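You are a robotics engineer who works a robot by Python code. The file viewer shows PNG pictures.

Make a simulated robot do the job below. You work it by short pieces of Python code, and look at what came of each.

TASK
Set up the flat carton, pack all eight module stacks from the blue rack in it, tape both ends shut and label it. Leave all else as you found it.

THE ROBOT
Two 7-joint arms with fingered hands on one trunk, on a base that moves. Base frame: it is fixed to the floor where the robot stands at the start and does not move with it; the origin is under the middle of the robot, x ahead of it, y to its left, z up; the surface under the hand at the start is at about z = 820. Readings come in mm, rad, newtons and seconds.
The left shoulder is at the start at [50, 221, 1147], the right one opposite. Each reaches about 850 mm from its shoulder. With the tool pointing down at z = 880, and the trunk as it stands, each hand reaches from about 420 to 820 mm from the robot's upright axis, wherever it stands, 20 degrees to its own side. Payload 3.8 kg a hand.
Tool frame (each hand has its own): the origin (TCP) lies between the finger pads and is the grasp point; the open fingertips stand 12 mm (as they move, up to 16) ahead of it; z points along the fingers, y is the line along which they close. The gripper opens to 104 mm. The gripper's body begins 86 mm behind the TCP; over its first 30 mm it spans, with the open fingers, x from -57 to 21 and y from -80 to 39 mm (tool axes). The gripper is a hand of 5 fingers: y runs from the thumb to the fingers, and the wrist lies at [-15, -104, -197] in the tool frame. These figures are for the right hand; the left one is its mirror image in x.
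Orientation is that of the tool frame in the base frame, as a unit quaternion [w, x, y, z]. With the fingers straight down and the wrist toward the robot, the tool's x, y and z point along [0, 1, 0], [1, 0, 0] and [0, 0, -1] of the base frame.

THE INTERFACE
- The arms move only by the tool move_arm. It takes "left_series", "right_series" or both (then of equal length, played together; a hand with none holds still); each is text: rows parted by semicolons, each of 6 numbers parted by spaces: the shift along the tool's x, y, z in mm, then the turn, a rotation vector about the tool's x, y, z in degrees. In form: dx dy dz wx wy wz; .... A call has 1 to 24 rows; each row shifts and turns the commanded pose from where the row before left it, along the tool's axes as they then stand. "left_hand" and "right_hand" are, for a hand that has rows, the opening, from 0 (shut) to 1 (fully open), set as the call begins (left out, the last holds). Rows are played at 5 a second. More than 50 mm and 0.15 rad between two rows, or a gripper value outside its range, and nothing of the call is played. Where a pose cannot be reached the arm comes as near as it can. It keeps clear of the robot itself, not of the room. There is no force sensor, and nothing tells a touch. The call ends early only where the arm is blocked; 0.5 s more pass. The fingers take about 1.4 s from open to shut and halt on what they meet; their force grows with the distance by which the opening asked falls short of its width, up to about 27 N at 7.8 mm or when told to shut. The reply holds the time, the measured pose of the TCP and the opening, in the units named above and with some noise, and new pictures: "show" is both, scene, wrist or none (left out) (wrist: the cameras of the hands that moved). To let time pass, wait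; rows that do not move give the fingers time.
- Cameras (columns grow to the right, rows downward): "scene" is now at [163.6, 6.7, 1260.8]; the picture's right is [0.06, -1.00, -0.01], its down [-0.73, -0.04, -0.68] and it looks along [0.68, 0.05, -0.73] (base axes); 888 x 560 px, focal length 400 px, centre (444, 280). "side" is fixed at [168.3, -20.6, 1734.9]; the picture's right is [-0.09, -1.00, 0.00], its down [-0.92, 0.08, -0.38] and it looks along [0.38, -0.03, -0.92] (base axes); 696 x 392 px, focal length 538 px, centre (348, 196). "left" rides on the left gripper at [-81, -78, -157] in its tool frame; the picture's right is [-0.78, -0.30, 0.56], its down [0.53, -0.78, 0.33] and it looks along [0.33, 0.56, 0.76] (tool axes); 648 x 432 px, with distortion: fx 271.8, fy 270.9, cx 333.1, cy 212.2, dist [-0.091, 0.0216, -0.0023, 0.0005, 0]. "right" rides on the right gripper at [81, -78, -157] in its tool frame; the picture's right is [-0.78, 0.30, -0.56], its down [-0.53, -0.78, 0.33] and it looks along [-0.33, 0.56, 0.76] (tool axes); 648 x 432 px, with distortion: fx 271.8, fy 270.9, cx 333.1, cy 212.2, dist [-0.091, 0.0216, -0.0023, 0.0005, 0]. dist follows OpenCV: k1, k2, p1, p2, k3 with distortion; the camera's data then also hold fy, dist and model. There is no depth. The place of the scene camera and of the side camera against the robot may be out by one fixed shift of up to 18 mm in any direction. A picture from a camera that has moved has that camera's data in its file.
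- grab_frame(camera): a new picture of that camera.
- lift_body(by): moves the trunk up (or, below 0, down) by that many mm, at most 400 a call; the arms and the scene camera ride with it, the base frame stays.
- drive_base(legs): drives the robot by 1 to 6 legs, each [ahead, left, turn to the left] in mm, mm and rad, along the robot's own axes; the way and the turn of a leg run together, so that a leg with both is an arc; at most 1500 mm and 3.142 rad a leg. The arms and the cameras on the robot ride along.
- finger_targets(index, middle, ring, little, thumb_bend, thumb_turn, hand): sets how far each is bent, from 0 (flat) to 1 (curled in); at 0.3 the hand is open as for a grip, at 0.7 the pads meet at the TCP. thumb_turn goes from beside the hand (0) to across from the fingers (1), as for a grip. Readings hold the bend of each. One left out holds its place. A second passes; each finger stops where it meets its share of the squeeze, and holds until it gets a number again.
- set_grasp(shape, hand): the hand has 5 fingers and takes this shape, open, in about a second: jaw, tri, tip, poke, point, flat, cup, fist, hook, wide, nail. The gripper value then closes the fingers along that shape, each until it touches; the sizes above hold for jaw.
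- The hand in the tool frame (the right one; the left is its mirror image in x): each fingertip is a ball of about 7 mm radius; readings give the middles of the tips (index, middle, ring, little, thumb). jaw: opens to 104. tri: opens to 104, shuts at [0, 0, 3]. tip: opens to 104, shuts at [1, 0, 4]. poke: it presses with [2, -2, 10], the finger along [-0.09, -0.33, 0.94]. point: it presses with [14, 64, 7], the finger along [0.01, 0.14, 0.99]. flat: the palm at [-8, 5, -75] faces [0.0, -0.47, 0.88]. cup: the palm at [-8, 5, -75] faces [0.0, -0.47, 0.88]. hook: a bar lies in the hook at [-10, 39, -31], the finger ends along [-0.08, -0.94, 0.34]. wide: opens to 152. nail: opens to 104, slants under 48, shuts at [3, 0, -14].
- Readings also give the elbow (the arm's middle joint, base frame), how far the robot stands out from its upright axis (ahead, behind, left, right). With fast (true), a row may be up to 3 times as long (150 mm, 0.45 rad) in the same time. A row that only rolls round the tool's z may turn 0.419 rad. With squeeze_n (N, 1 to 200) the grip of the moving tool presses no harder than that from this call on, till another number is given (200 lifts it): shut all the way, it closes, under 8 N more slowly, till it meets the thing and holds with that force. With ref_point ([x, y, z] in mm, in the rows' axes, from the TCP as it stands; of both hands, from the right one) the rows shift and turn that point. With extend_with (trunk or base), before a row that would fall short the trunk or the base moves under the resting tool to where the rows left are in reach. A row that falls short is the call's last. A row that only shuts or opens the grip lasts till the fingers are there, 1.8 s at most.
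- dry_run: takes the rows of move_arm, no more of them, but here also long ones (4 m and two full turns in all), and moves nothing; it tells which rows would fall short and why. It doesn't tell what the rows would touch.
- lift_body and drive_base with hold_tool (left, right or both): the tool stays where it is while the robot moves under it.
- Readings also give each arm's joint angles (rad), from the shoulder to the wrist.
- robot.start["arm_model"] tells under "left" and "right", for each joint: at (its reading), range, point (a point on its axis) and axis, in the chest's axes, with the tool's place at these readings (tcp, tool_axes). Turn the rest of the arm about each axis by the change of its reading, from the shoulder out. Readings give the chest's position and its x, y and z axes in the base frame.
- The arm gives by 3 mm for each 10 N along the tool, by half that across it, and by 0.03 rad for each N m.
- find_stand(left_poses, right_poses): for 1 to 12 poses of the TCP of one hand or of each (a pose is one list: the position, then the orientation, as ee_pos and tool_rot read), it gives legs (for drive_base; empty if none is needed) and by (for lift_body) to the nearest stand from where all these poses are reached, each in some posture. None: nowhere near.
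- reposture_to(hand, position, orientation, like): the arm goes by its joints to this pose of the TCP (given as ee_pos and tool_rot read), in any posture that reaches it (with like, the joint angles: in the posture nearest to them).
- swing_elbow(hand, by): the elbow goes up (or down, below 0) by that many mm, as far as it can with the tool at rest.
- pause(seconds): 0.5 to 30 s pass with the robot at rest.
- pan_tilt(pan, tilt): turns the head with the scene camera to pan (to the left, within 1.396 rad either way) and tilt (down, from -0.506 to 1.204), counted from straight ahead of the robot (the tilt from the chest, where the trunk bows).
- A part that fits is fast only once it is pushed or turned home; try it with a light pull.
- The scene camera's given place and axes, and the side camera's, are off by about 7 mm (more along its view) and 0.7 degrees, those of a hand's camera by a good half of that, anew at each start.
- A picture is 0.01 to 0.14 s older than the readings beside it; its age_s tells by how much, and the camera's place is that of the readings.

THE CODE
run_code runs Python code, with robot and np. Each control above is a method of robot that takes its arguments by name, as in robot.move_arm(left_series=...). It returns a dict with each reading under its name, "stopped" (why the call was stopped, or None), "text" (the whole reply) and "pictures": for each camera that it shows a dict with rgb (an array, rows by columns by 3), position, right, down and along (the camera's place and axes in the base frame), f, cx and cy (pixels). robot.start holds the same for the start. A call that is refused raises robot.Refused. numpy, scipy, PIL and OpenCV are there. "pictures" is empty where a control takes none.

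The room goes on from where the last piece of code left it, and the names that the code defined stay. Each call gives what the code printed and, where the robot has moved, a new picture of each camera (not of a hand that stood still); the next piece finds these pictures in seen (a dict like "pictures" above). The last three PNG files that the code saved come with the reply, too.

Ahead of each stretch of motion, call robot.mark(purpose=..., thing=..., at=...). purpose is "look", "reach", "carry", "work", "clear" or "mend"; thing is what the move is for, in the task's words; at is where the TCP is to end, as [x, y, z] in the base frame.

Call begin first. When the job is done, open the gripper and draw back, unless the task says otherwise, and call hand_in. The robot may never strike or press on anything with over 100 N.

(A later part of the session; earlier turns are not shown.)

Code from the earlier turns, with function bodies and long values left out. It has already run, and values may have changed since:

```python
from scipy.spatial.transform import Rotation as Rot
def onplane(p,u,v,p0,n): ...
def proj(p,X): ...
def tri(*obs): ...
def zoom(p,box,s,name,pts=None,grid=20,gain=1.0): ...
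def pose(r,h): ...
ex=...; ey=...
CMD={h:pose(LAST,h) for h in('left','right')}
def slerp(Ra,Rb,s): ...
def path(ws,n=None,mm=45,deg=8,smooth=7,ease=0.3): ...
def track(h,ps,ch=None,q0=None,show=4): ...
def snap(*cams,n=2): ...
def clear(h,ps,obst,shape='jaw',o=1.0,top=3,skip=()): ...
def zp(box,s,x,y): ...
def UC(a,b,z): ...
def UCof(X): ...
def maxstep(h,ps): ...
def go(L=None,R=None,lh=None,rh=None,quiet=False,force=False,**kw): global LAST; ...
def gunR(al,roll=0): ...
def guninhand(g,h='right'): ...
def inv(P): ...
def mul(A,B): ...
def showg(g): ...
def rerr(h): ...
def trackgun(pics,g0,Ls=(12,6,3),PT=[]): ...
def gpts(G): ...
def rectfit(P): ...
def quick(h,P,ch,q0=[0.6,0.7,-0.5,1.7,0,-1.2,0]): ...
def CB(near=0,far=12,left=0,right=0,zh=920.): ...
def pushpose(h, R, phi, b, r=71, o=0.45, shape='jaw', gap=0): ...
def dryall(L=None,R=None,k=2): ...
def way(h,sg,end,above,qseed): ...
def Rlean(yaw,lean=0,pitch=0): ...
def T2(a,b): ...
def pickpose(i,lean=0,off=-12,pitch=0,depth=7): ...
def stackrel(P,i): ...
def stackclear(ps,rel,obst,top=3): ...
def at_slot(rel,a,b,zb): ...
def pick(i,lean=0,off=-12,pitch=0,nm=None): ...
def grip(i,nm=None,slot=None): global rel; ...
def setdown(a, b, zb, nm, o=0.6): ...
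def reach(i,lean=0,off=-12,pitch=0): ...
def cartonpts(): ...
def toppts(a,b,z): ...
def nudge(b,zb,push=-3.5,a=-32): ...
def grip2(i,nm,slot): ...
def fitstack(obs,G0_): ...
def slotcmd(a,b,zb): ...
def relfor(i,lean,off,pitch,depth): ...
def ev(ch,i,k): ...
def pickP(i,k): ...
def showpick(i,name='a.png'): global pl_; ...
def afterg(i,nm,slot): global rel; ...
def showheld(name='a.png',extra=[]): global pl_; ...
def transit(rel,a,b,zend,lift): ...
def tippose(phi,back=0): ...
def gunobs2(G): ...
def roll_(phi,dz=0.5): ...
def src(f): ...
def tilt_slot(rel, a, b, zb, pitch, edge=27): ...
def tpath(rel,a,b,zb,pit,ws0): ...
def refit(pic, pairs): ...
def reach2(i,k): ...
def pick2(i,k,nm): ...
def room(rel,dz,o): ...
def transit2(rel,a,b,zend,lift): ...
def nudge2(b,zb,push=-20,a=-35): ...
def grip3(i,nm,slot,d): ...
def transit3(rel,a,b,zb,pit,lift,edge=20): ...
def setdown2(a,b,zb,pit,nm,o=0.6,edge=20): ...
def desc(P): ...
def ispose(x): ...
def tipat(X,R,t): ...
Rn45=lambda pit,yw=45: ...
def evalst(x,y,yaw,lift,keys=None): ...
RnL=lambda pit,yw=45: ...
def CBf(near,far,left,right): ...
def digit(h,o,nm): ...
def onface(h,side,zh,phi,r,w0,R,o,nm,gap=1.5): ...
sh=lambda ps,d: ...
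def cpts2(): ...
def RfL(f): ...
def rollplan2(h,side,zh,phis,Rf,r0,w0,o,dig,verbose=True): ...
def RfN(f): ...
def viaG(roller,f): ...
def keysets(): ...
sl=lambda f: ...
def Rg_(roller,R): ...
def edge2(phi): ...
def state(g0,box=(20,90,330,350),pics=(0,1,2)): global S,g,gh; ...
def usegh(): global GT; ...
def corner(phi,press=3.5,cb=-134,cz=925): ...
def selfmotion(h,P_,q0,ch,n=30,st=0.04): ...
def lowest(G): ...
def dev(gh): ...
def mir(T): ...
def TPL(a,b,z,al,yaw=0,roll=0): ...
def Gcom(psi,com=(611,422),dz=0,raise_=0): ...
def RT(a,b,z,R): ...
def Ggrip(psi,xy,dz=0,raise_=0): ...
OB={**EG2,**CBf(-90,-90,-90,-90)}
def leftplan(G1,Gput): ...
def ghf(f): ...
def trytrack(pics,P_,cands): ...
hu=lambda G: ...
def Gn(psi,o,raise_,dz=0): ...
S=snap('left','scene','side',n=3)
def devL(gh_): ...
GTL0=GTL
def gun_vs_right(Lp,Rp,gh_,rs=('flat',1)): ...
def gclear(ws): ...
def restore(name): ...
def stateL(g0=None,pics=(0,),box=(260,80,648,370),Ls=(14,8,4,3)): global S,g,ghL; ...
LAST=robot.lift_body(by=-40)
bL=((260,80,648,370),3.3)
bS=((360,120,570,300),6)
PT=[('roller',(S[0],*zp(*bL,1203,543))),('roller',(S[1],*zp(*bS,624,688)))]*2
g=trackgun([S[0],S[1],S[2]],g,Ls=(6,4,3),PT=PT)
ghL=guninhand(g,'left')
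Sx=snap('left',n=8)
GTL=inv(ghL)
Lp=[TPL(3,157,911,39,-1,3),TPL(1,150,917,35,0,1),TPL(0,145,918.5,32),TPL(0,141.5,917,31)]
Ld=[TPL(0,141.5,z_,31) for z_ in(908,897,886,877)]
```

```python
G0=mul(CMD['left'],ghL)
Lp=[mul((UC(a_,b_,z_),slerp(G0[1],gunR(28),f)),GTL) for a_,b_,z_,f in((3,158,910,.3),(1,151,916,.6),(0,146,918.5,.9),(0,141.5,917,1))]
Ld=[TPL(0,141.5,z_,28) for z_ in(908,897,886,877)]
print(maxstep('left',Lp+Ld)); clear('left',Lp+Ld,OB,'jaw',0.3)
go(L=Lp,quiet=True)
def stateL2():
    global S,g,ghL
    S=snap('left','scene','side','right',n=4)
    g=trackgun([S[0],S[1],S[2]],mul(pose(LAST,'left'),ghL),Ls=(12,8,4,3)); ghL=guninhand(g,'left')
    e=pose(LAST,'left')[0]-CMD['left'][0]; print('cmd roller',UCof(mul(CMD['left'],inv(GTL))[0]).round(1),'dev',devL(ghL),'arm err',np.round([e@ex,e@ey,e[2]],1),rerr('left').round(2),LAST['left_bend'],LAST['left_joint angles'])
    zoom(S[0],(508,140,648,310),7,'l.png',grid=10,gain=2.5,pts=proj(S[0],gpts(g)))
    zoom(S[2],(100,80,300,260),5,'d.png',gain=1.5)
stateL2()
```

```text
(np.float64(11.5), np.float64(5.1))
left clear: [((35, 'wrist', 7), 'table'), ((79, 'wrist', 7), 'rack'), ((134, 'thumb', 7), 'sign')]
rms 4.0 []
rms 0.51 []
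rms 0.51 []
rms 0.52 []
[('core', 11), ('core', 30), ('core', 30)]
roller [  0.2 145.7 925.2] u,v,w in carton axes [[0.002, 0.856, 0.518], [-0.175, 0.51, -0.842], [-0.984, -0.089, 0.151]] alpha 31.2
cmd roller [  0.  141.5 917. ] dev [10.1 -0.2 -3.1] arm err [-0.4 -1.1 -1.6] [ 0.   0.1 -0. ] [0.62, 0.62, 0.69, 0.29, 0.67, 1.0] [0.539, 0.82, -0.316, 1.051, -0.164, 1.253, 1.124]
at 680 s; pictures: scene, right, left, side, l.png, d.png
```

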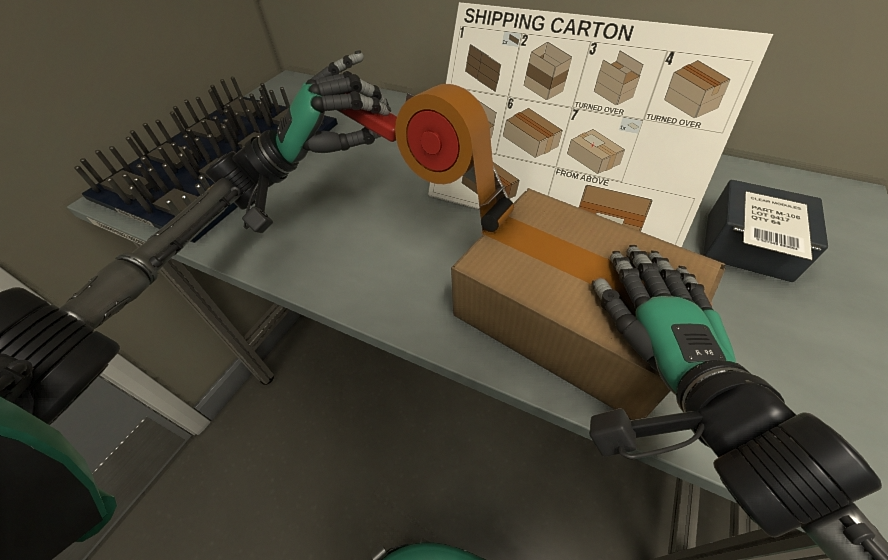

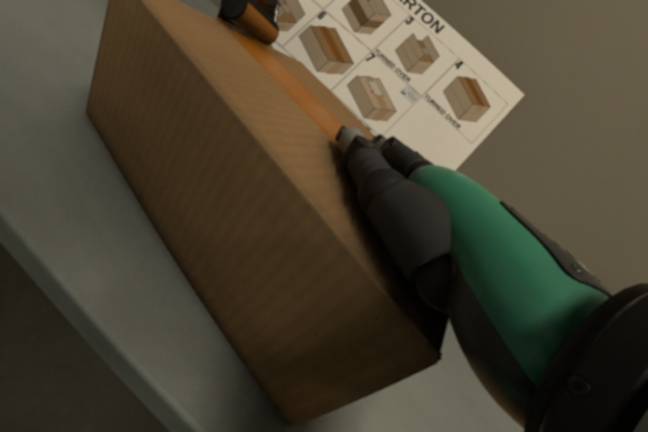

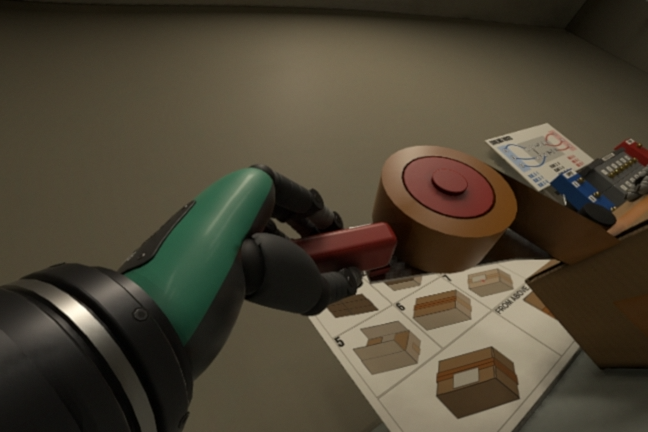

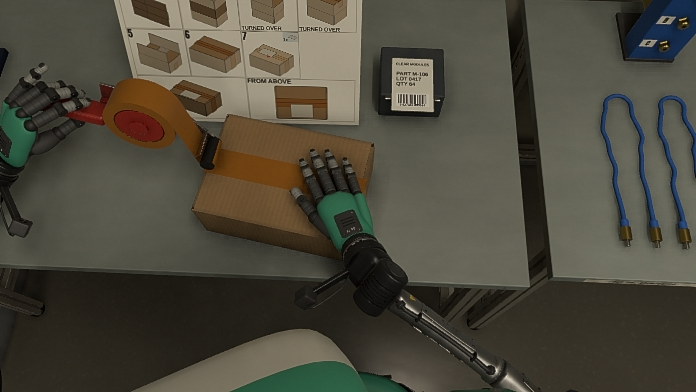

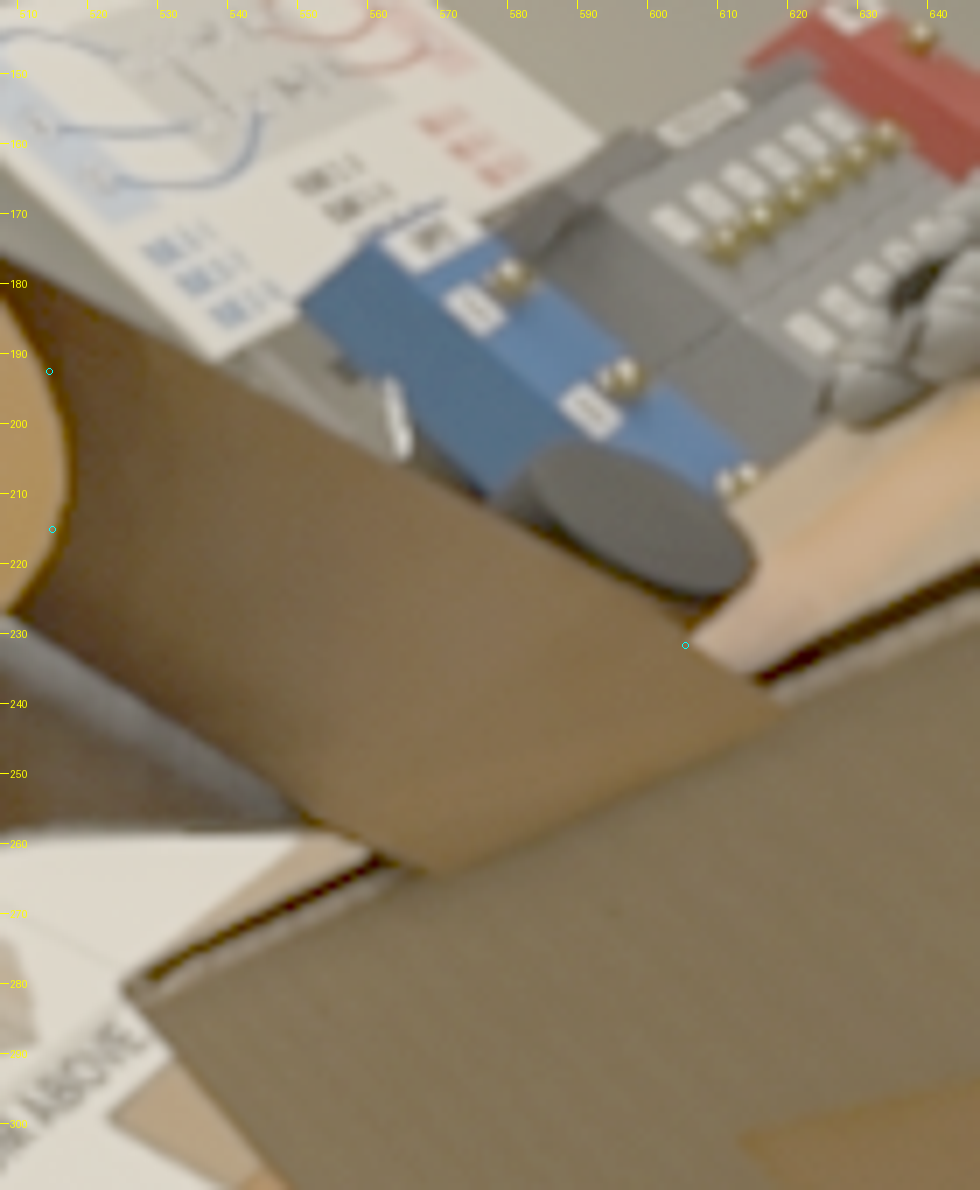

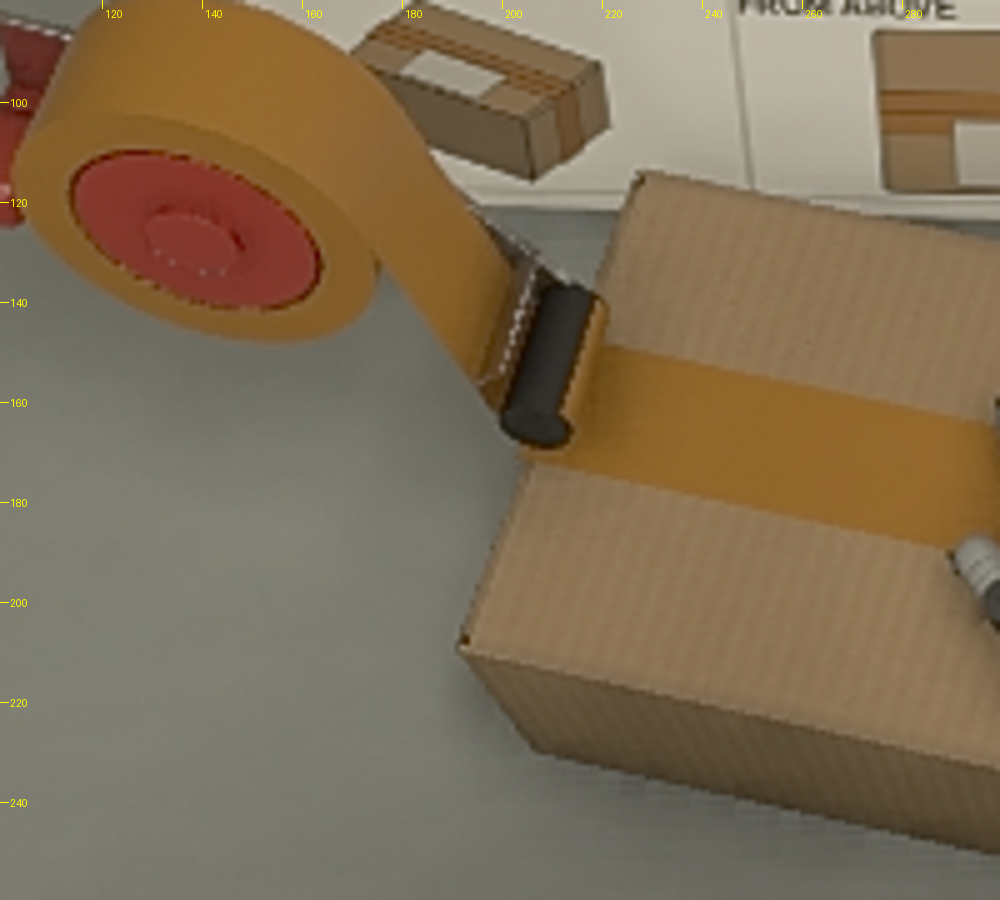

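```python
PT=[('roller',(S[0],*zp((508,140,648,310),7,640,520))),('roller',(S[2],*zp((100,80,300,260),5,537,430)))]*2
print(UCof(tri(PT[0][1],PT[1][1])[0]))
g=trackgun([S[0],S[1],S[2]],g,Ls=(6,4,3),PT=PT); print(devL(guninhand(g,'left')))
ghL=inv(GTL)
Lp=[TPL(-1,b_,z_,28,0,-2) for b_,z_ in((147,917),(153,914),(152,908))]
go(L=Lp,quiet=True)
stateL2()
```

```text
[-20.8 126.8 940.4]
rms 0.64 []
rms 0.82 []
rms 0.87 []
[('core', 12), ('roller', 10), ('core', 30), ('roller', 10), ('core', 30), ('roller', 10)]
roller [  4.4 130.3 938.2] u,v,w in carton axes [[-0.036, 0.929, 0.367], [-0.17, 0.357, -0.919], [-0.985, -0.095, 0.145]] alpha 21.6
[ 9.8 -1.5  6.6]
rms 2.11 []
rms 0.77 []
rms 0.59 []
rms 0.74 []
[('core', 12), ('roller', 8), ('core', 30), ('roller', 10), ('core', 30), ('roller', 7)]
roller [  3.1 138.7 933.3] u,v,w in carton axes [[-0.048, 0.939, 0.34], [-0.127, 0.332, -0.935], [-0.991, -0.088, 0.103]] alpha 19.9
cmd roller [ -1. 152. 908.] dev [ 9.4 -1.3  8.2] arm err [-0.6  0.2 -0.1] [ 0.1 -0.2  0.1] [0.62, 0.62, 0.69, 0.29, 0.67, 1.0] [0.572, 0.791, -0.318, 0.953, -0.168, 1.339, 1.091]
at 681 s; pictures: scene, left, side, l.png, d.png
```

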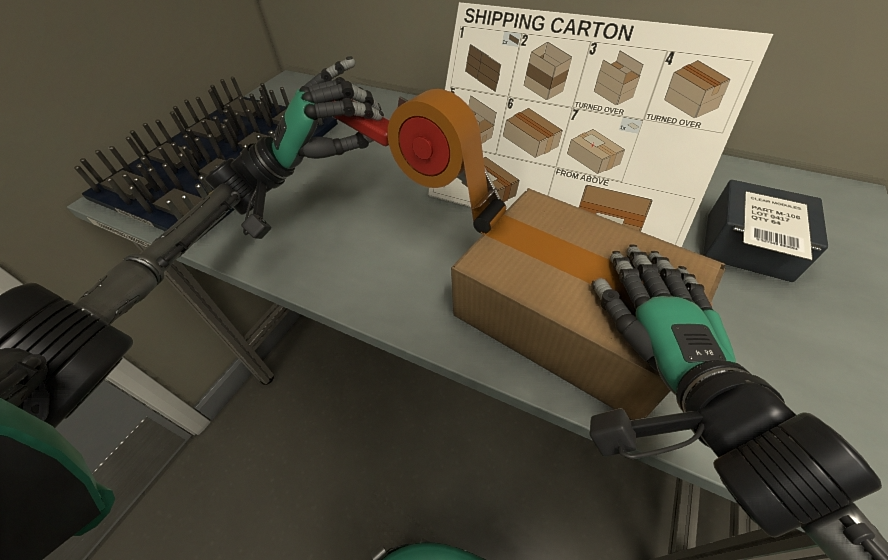

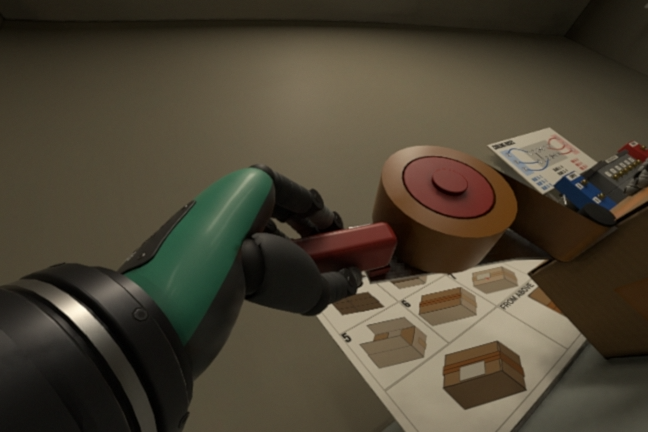

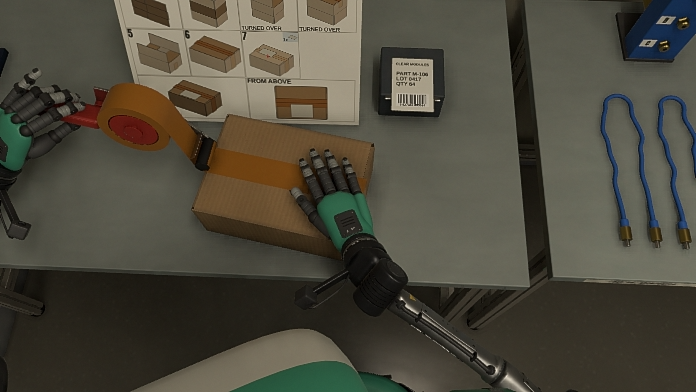

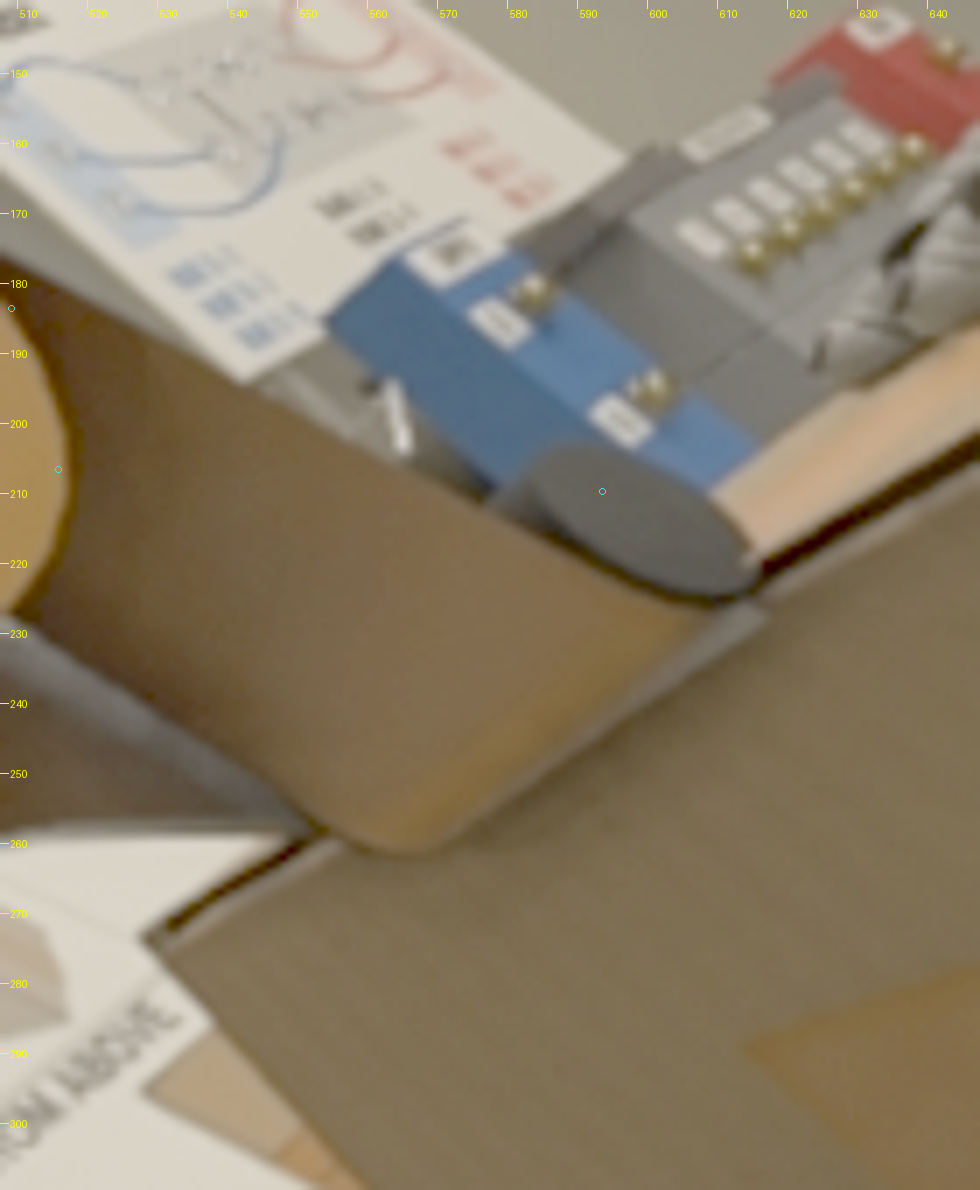

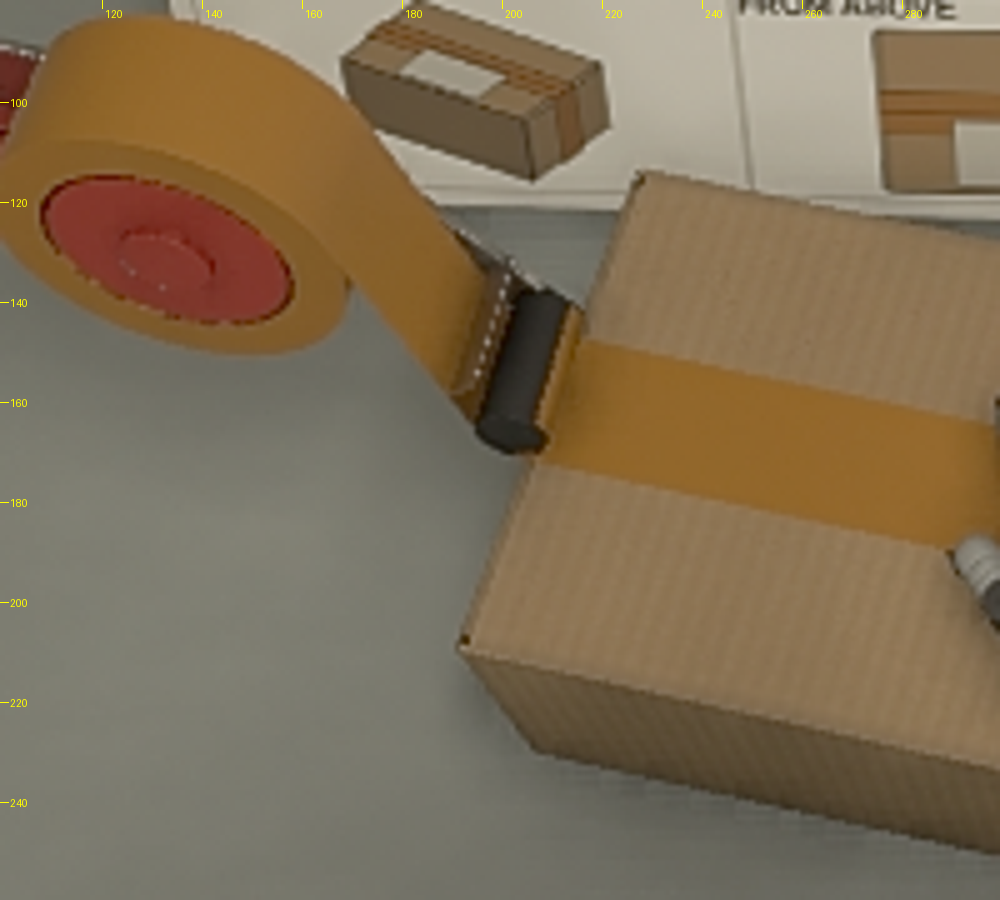

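```python
PT=[('roller',(S[0],*zp((508,140,648,310),7,640,520))),('roller',(S[2],*zp((100,80,300,260),5,511,436)))]*2
g=trackgun([S[0],S[1],S[2]],g,Ls=(4,3),PT=PT); ghL=guninhand(g,'left'); GTL=inv(ghL)
G0=mul(CMD['left'],ghL); showg(G0)
Rt=slerp(G0[1],gunR(22),0.4)
Lp=[mul((UC(a_,b_,z_),slerp(G0[1],Rt,f)),GTL) for a_,b_,z_,f in((2,142.5,928,.3),(1,145,922,.6),(0,144.5,917,1),(0,142.5,913,1))]
go(L=Lp,quiet=True)
stateL2()
```

```text
rms 0.95 []
rms 0.96 []
[('core', 13), ('roller', 9), ('core', 30), ('roller', 10), ('core', 30), ('roller', 8)]
roller [  3.  139.6 931.8] u,v,w in carton axes [[-0.048, 0.935, 0.351], [-0.135, 0.342, -0.93], [-0.99, -0.092, 0.11]] alpha 20.6
roller [  3.2 139.4 932.1] u,v,w in carton axes [[-0.046, 0.935, 0.35], [-0.137, 0.342, -0.93], [-0.989, -0.091, 0.113]] alpha 20.5
rms 1.01 []
rms 0.59 []
rms 0.61 []
rms 0.66 []
[('core', 8), ('core', 30), ('core', 30)]
roller [ -1.4 152.9 917.3] u,v,w in carton axes [[-0.021, 0.891, 0.453], [-0.127, 0.447, -0.886], [-0.992, -0.076, 0.104]] alpha 26.9
cmd roller [  0.  142.5 913. ] dev [ 2.5 -0.4 -6.5] arm err [-0.8  0.7  0.2] [-0.7 -0.  -0.1] [0.6, 0.62, 0.7, 0.29, 0.67, 1.0] [0.675, 0.721, -0.356, 0.749, -0.199, 1.501, 1.059]
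at 682 s; pictures: scene, right, left, side, l.png, d.png
```

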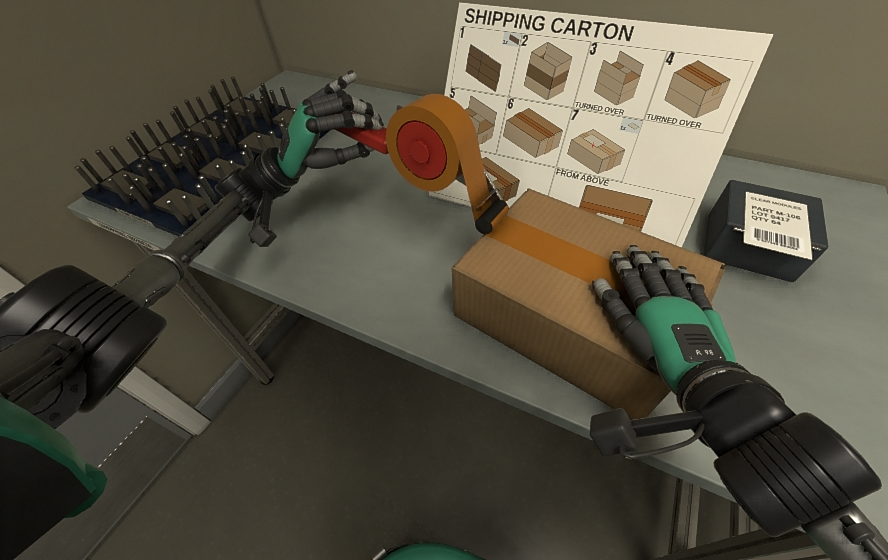

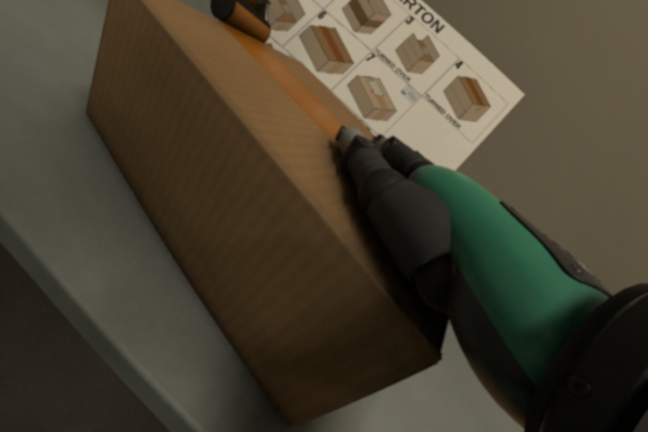

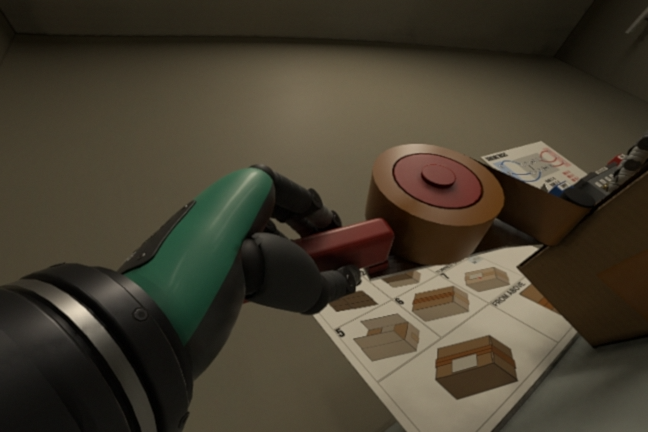

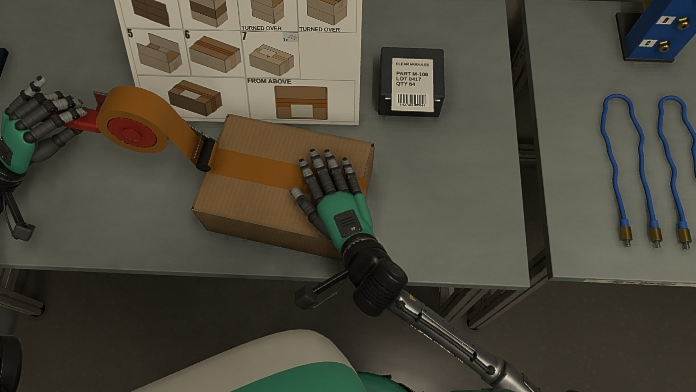

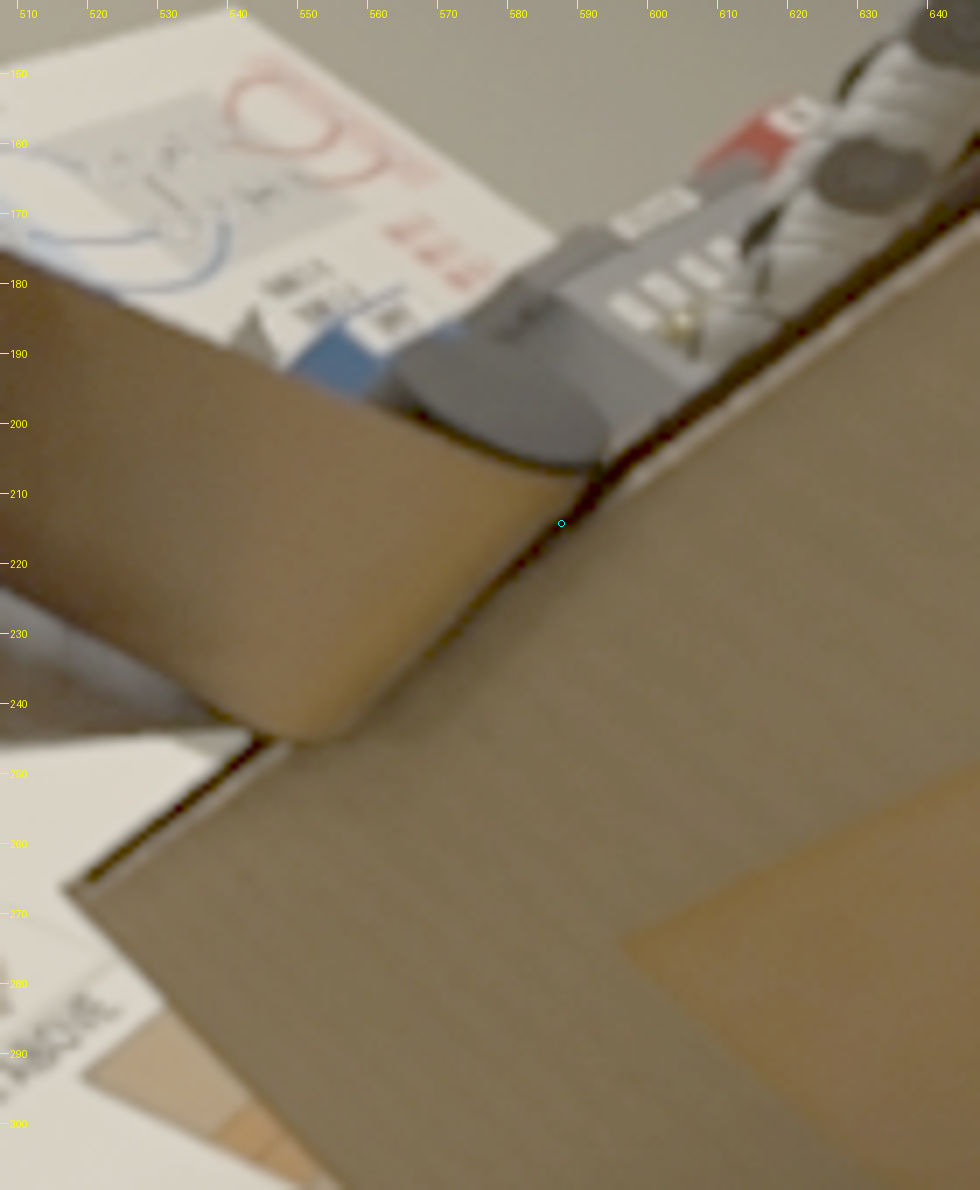

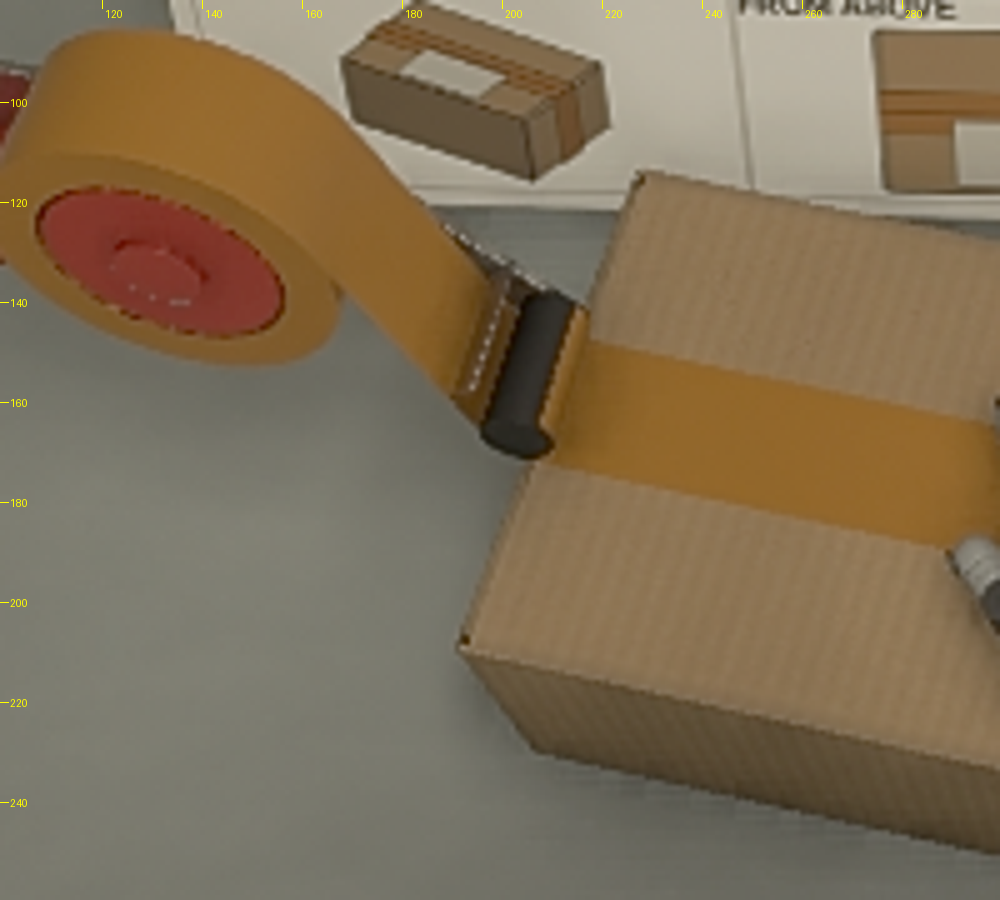

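```python
Pprev=mul(G0,GTL)
Lp=path([CMD['left'],(Pprev[0]+ey*3,Pprev[1]),(Pprev[0]+ey*10,Pprev[1])],n=3)
go(L=Lp,quiet=True)
S=snap('left','scene','side','right',n=4)
bL=((488,130,648,320),6); bD=((100,80,300,260),5)
zoom(S[0],*bL,'l.png',grid=10,gain=2.5); zoom(S[2],*bD,'d.png',gain=1.5); print(LAST['left_bend'],LAST['left_fingertips'])
```

```text
[0.65, 0.62, 0.68, 0.35, 0.67, 1.0] [[-7.1, 14.1, 4.0], [9.6, 16.7, 4.5], [29.0, 12.4, -1.9], [47.2, 53.9, -18.2], [0.1, -15.1, 3.6]]
at 683 s; pictures: scene, left, side, l.png, d.png
```

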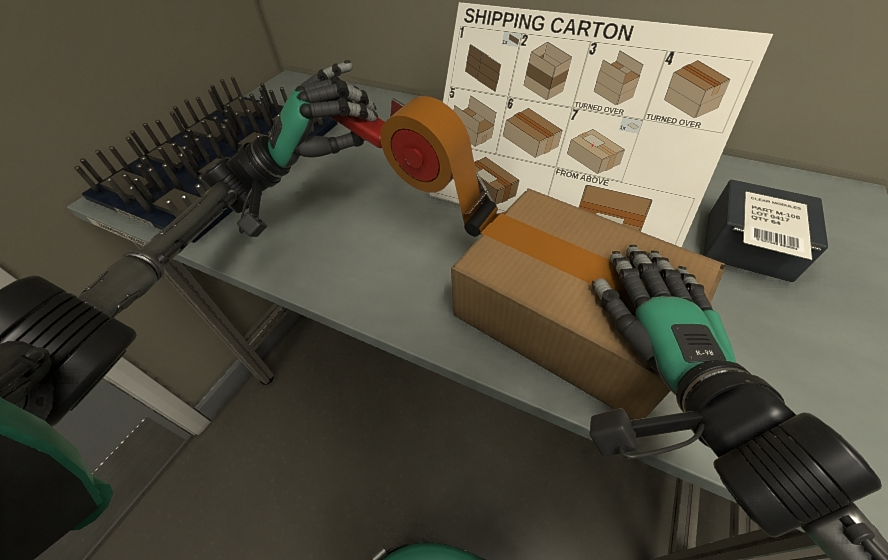

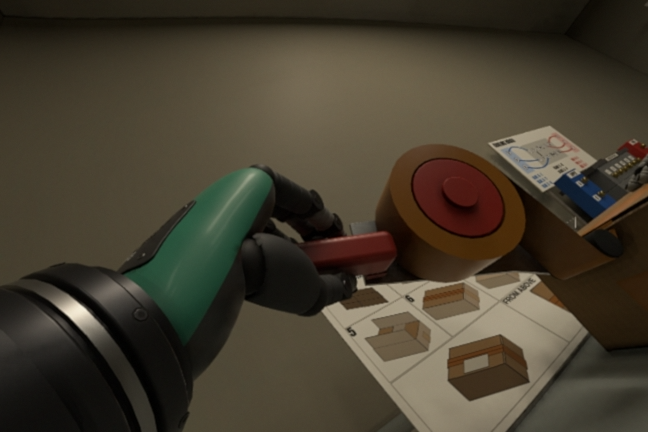

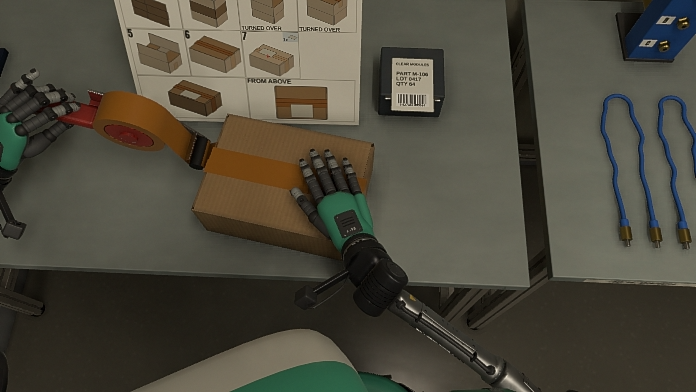

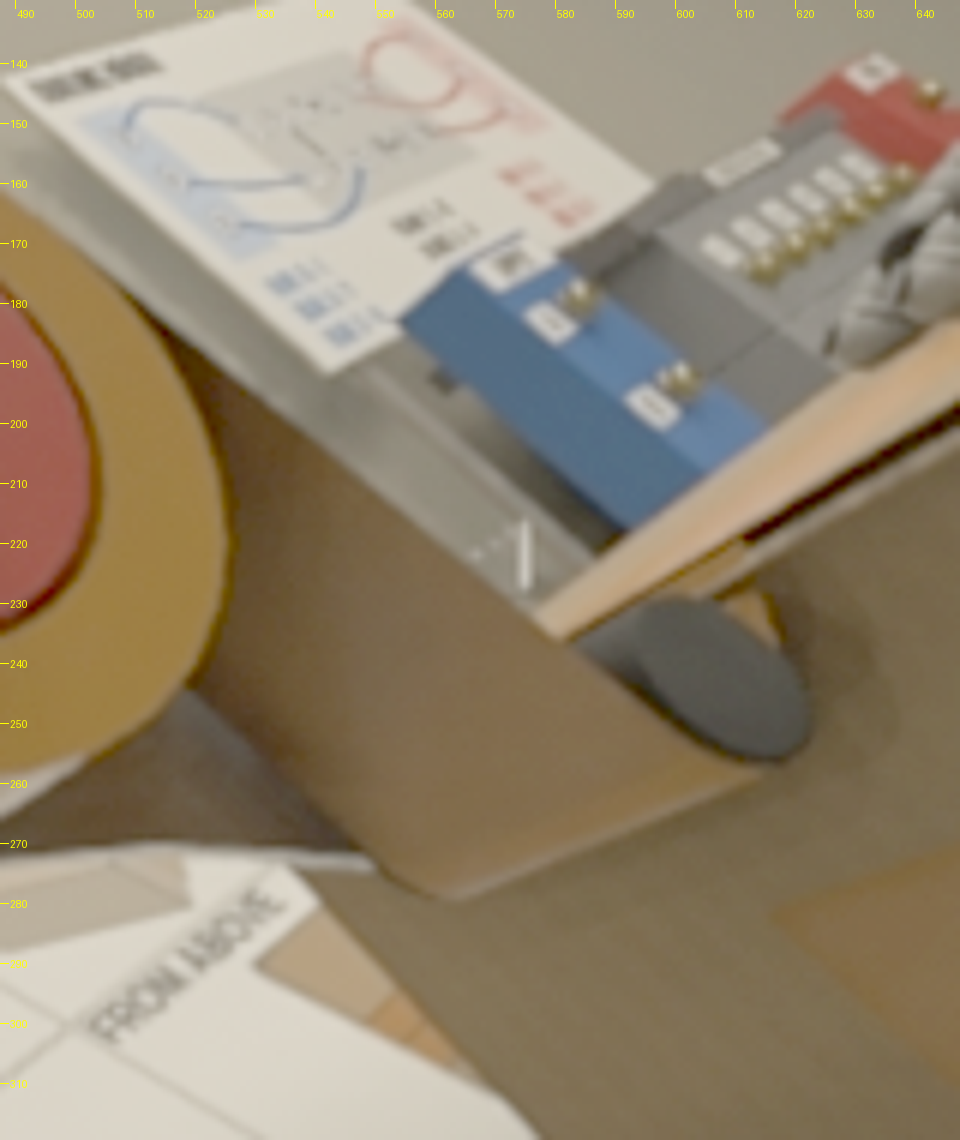

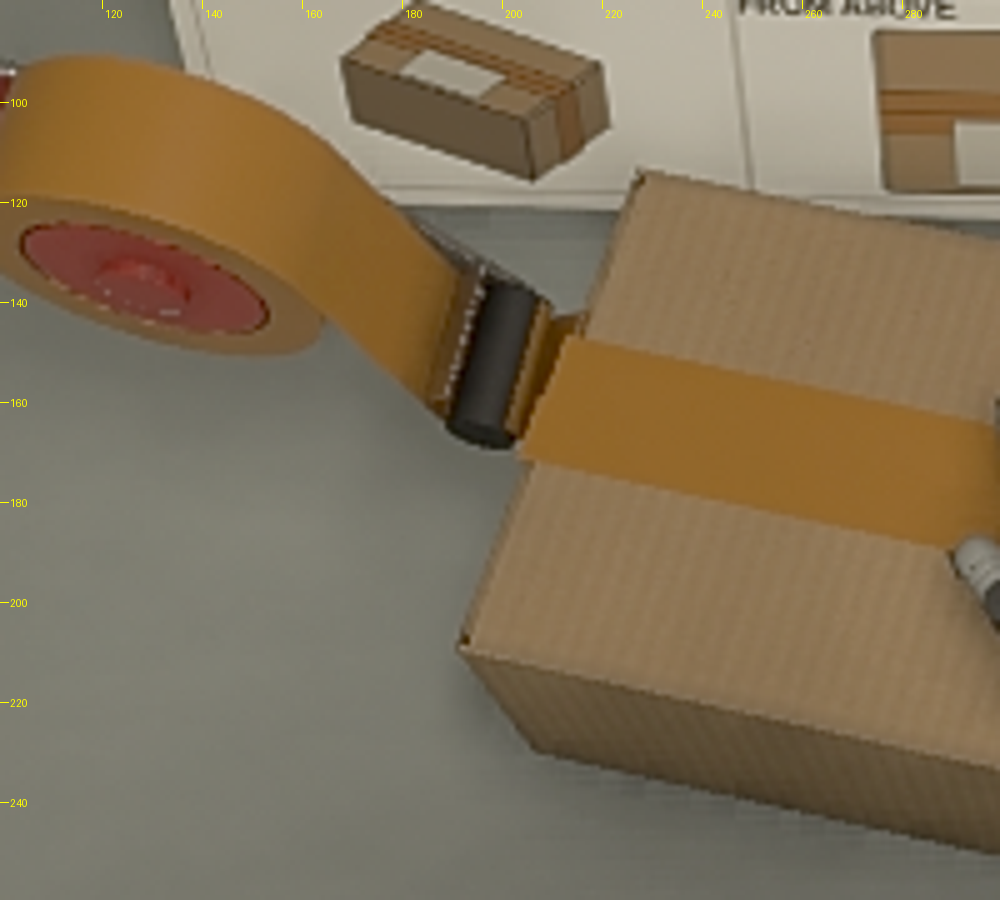

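```python
def fitL(pl,pd,g0=None):
    global g,ghL
    PT=[('roller',(S[0],*zp(*bL,*pl))),('roller',(S[2],*zp(*bD,*pd)))]*2
    print('roller face',UCof(tri(PT[0][1],PT[1][1])[0]))
    g=trackgun([S[0],S[1],S[2]],g0 or mul(pose(LAST,'left'),ghL),Ls=(14,8,4,3),PT=PT); ghL=guninhand(g,'left'); print(inv(ghL)[0],inv(ghL)[1].round(2).tolist())
ghS=inv((np.array([205.2,-2.5,-3.3]),Rot.from_matrix(np.array([[0.76,0.28,-0.59],[0.28,-0.96,-0.1],[-0.59,-0.09,-0.8]])).as_matrix()))
fitL((722,678),(480,432),mul(pose(LAST,'left'),ghS))
print('wall top edge',[UCof(onplane(S[0],*zp(*bL,*q),UC(0,135,0),ey)).round(1) for q in((955,440),(770,550))],'bottom leg',[UCof(onplane(S[0],*zp(*bL,*q),UC(0,135,0),ey)).round(1) for q in((770,912),(955,840))],'anchor',UCof(onplane(S[0],*zp(*bL,760,582),UC(0,135,0),ey)))
```

```text
roller face [-15.3 156.2 911.1]
rms 0.84 []
rms 0.92 []
rms 0.91 []
rms 0.91 []
[('core', 30), ('roller', 5), ('core', 30), ('roller', 10), ('core', 30), ('roller', 10)]
roller [  9.3 159.1 914.3] u,v,w in carton axes [[-0.075, 0.9, 0.43], [0.029, 0.433, -0.901], [-0.997, -0.055, -0.059]] alpha 25.5
[203.4  -3.9  -4.4] [[0.73, 0.23, -0.64], [0.24, -0.97, -0.08], [-0.64, -0.1, -0.76]]
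wall top edge [array([-44. , 135. , 919.5]), array([-18.9, 135. , 919.2])] bottom leg [array([ 22.6, 135. , 878.2]), array([ -4.5, 135. , 878.8])] anchor [-14.5 135.  916.4]
at 683 s; pictures: none, as the robot has not moved
```

```python
GTL=inv(ghL); G0=mul(CMD['left'],ghL); showg(G0)
Rt=slerp(G0[1],gunR(25.5),0.5)
Lp=[mul((UC(a_,b_,z_),slerp(G0[1],Rt,f)),GTL) for a_,b_,z_,f in((4,154,909,.5),(1,147,908,1),(0.5,141.5,908,1))]
go(L=Lp,quiet=True)
S=snap('left','scene','side','right',n=4)
zoom(S[0],*bL,'l.png',grid=10,gain=2.5); zoom(S[2],*bD,'d.png',gain=1.5); print(LAST['left_bend'])
g=trackgun([S[0],S[1],S[2]],mul(pose(LAST,'left'),ghL),Ls=(12,8,4,3)); e=pose(LAST,'left')[0]-CMD['left'][0]; print(np.round([e@ex,e@ey,e[2]],1),rerr('left'))
```

```text
roller [ 10.5 160.6 915.4] u,v,w in carton axes [[-0.078, 0.899, 0.43], [0.03, 0.433, -0.901], [-0.996, -0.058, -0.06]] alpha 25.6
[0.67, 0.62, 0.69, 0.35, 0.66, 1.0]
rms 1.05 []
rms 1.01 []
rms 0.89 []
rms 1.06 []
[('core', 30), ('core', 30), ('core', 14)]
roller [  3.7 145.  900.8] u,v,w in carton axes [[-0.051, 0.895, 0.443], [0.141, 0.445, -0.884], [-0.989, 0.017, -0.149]] alpha 26.3
[-1.8  0.9 -0.6] [ 0.4 -0.1  0.1]
at 684 s; pictures: scene, left, side, l.png, d.png
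```

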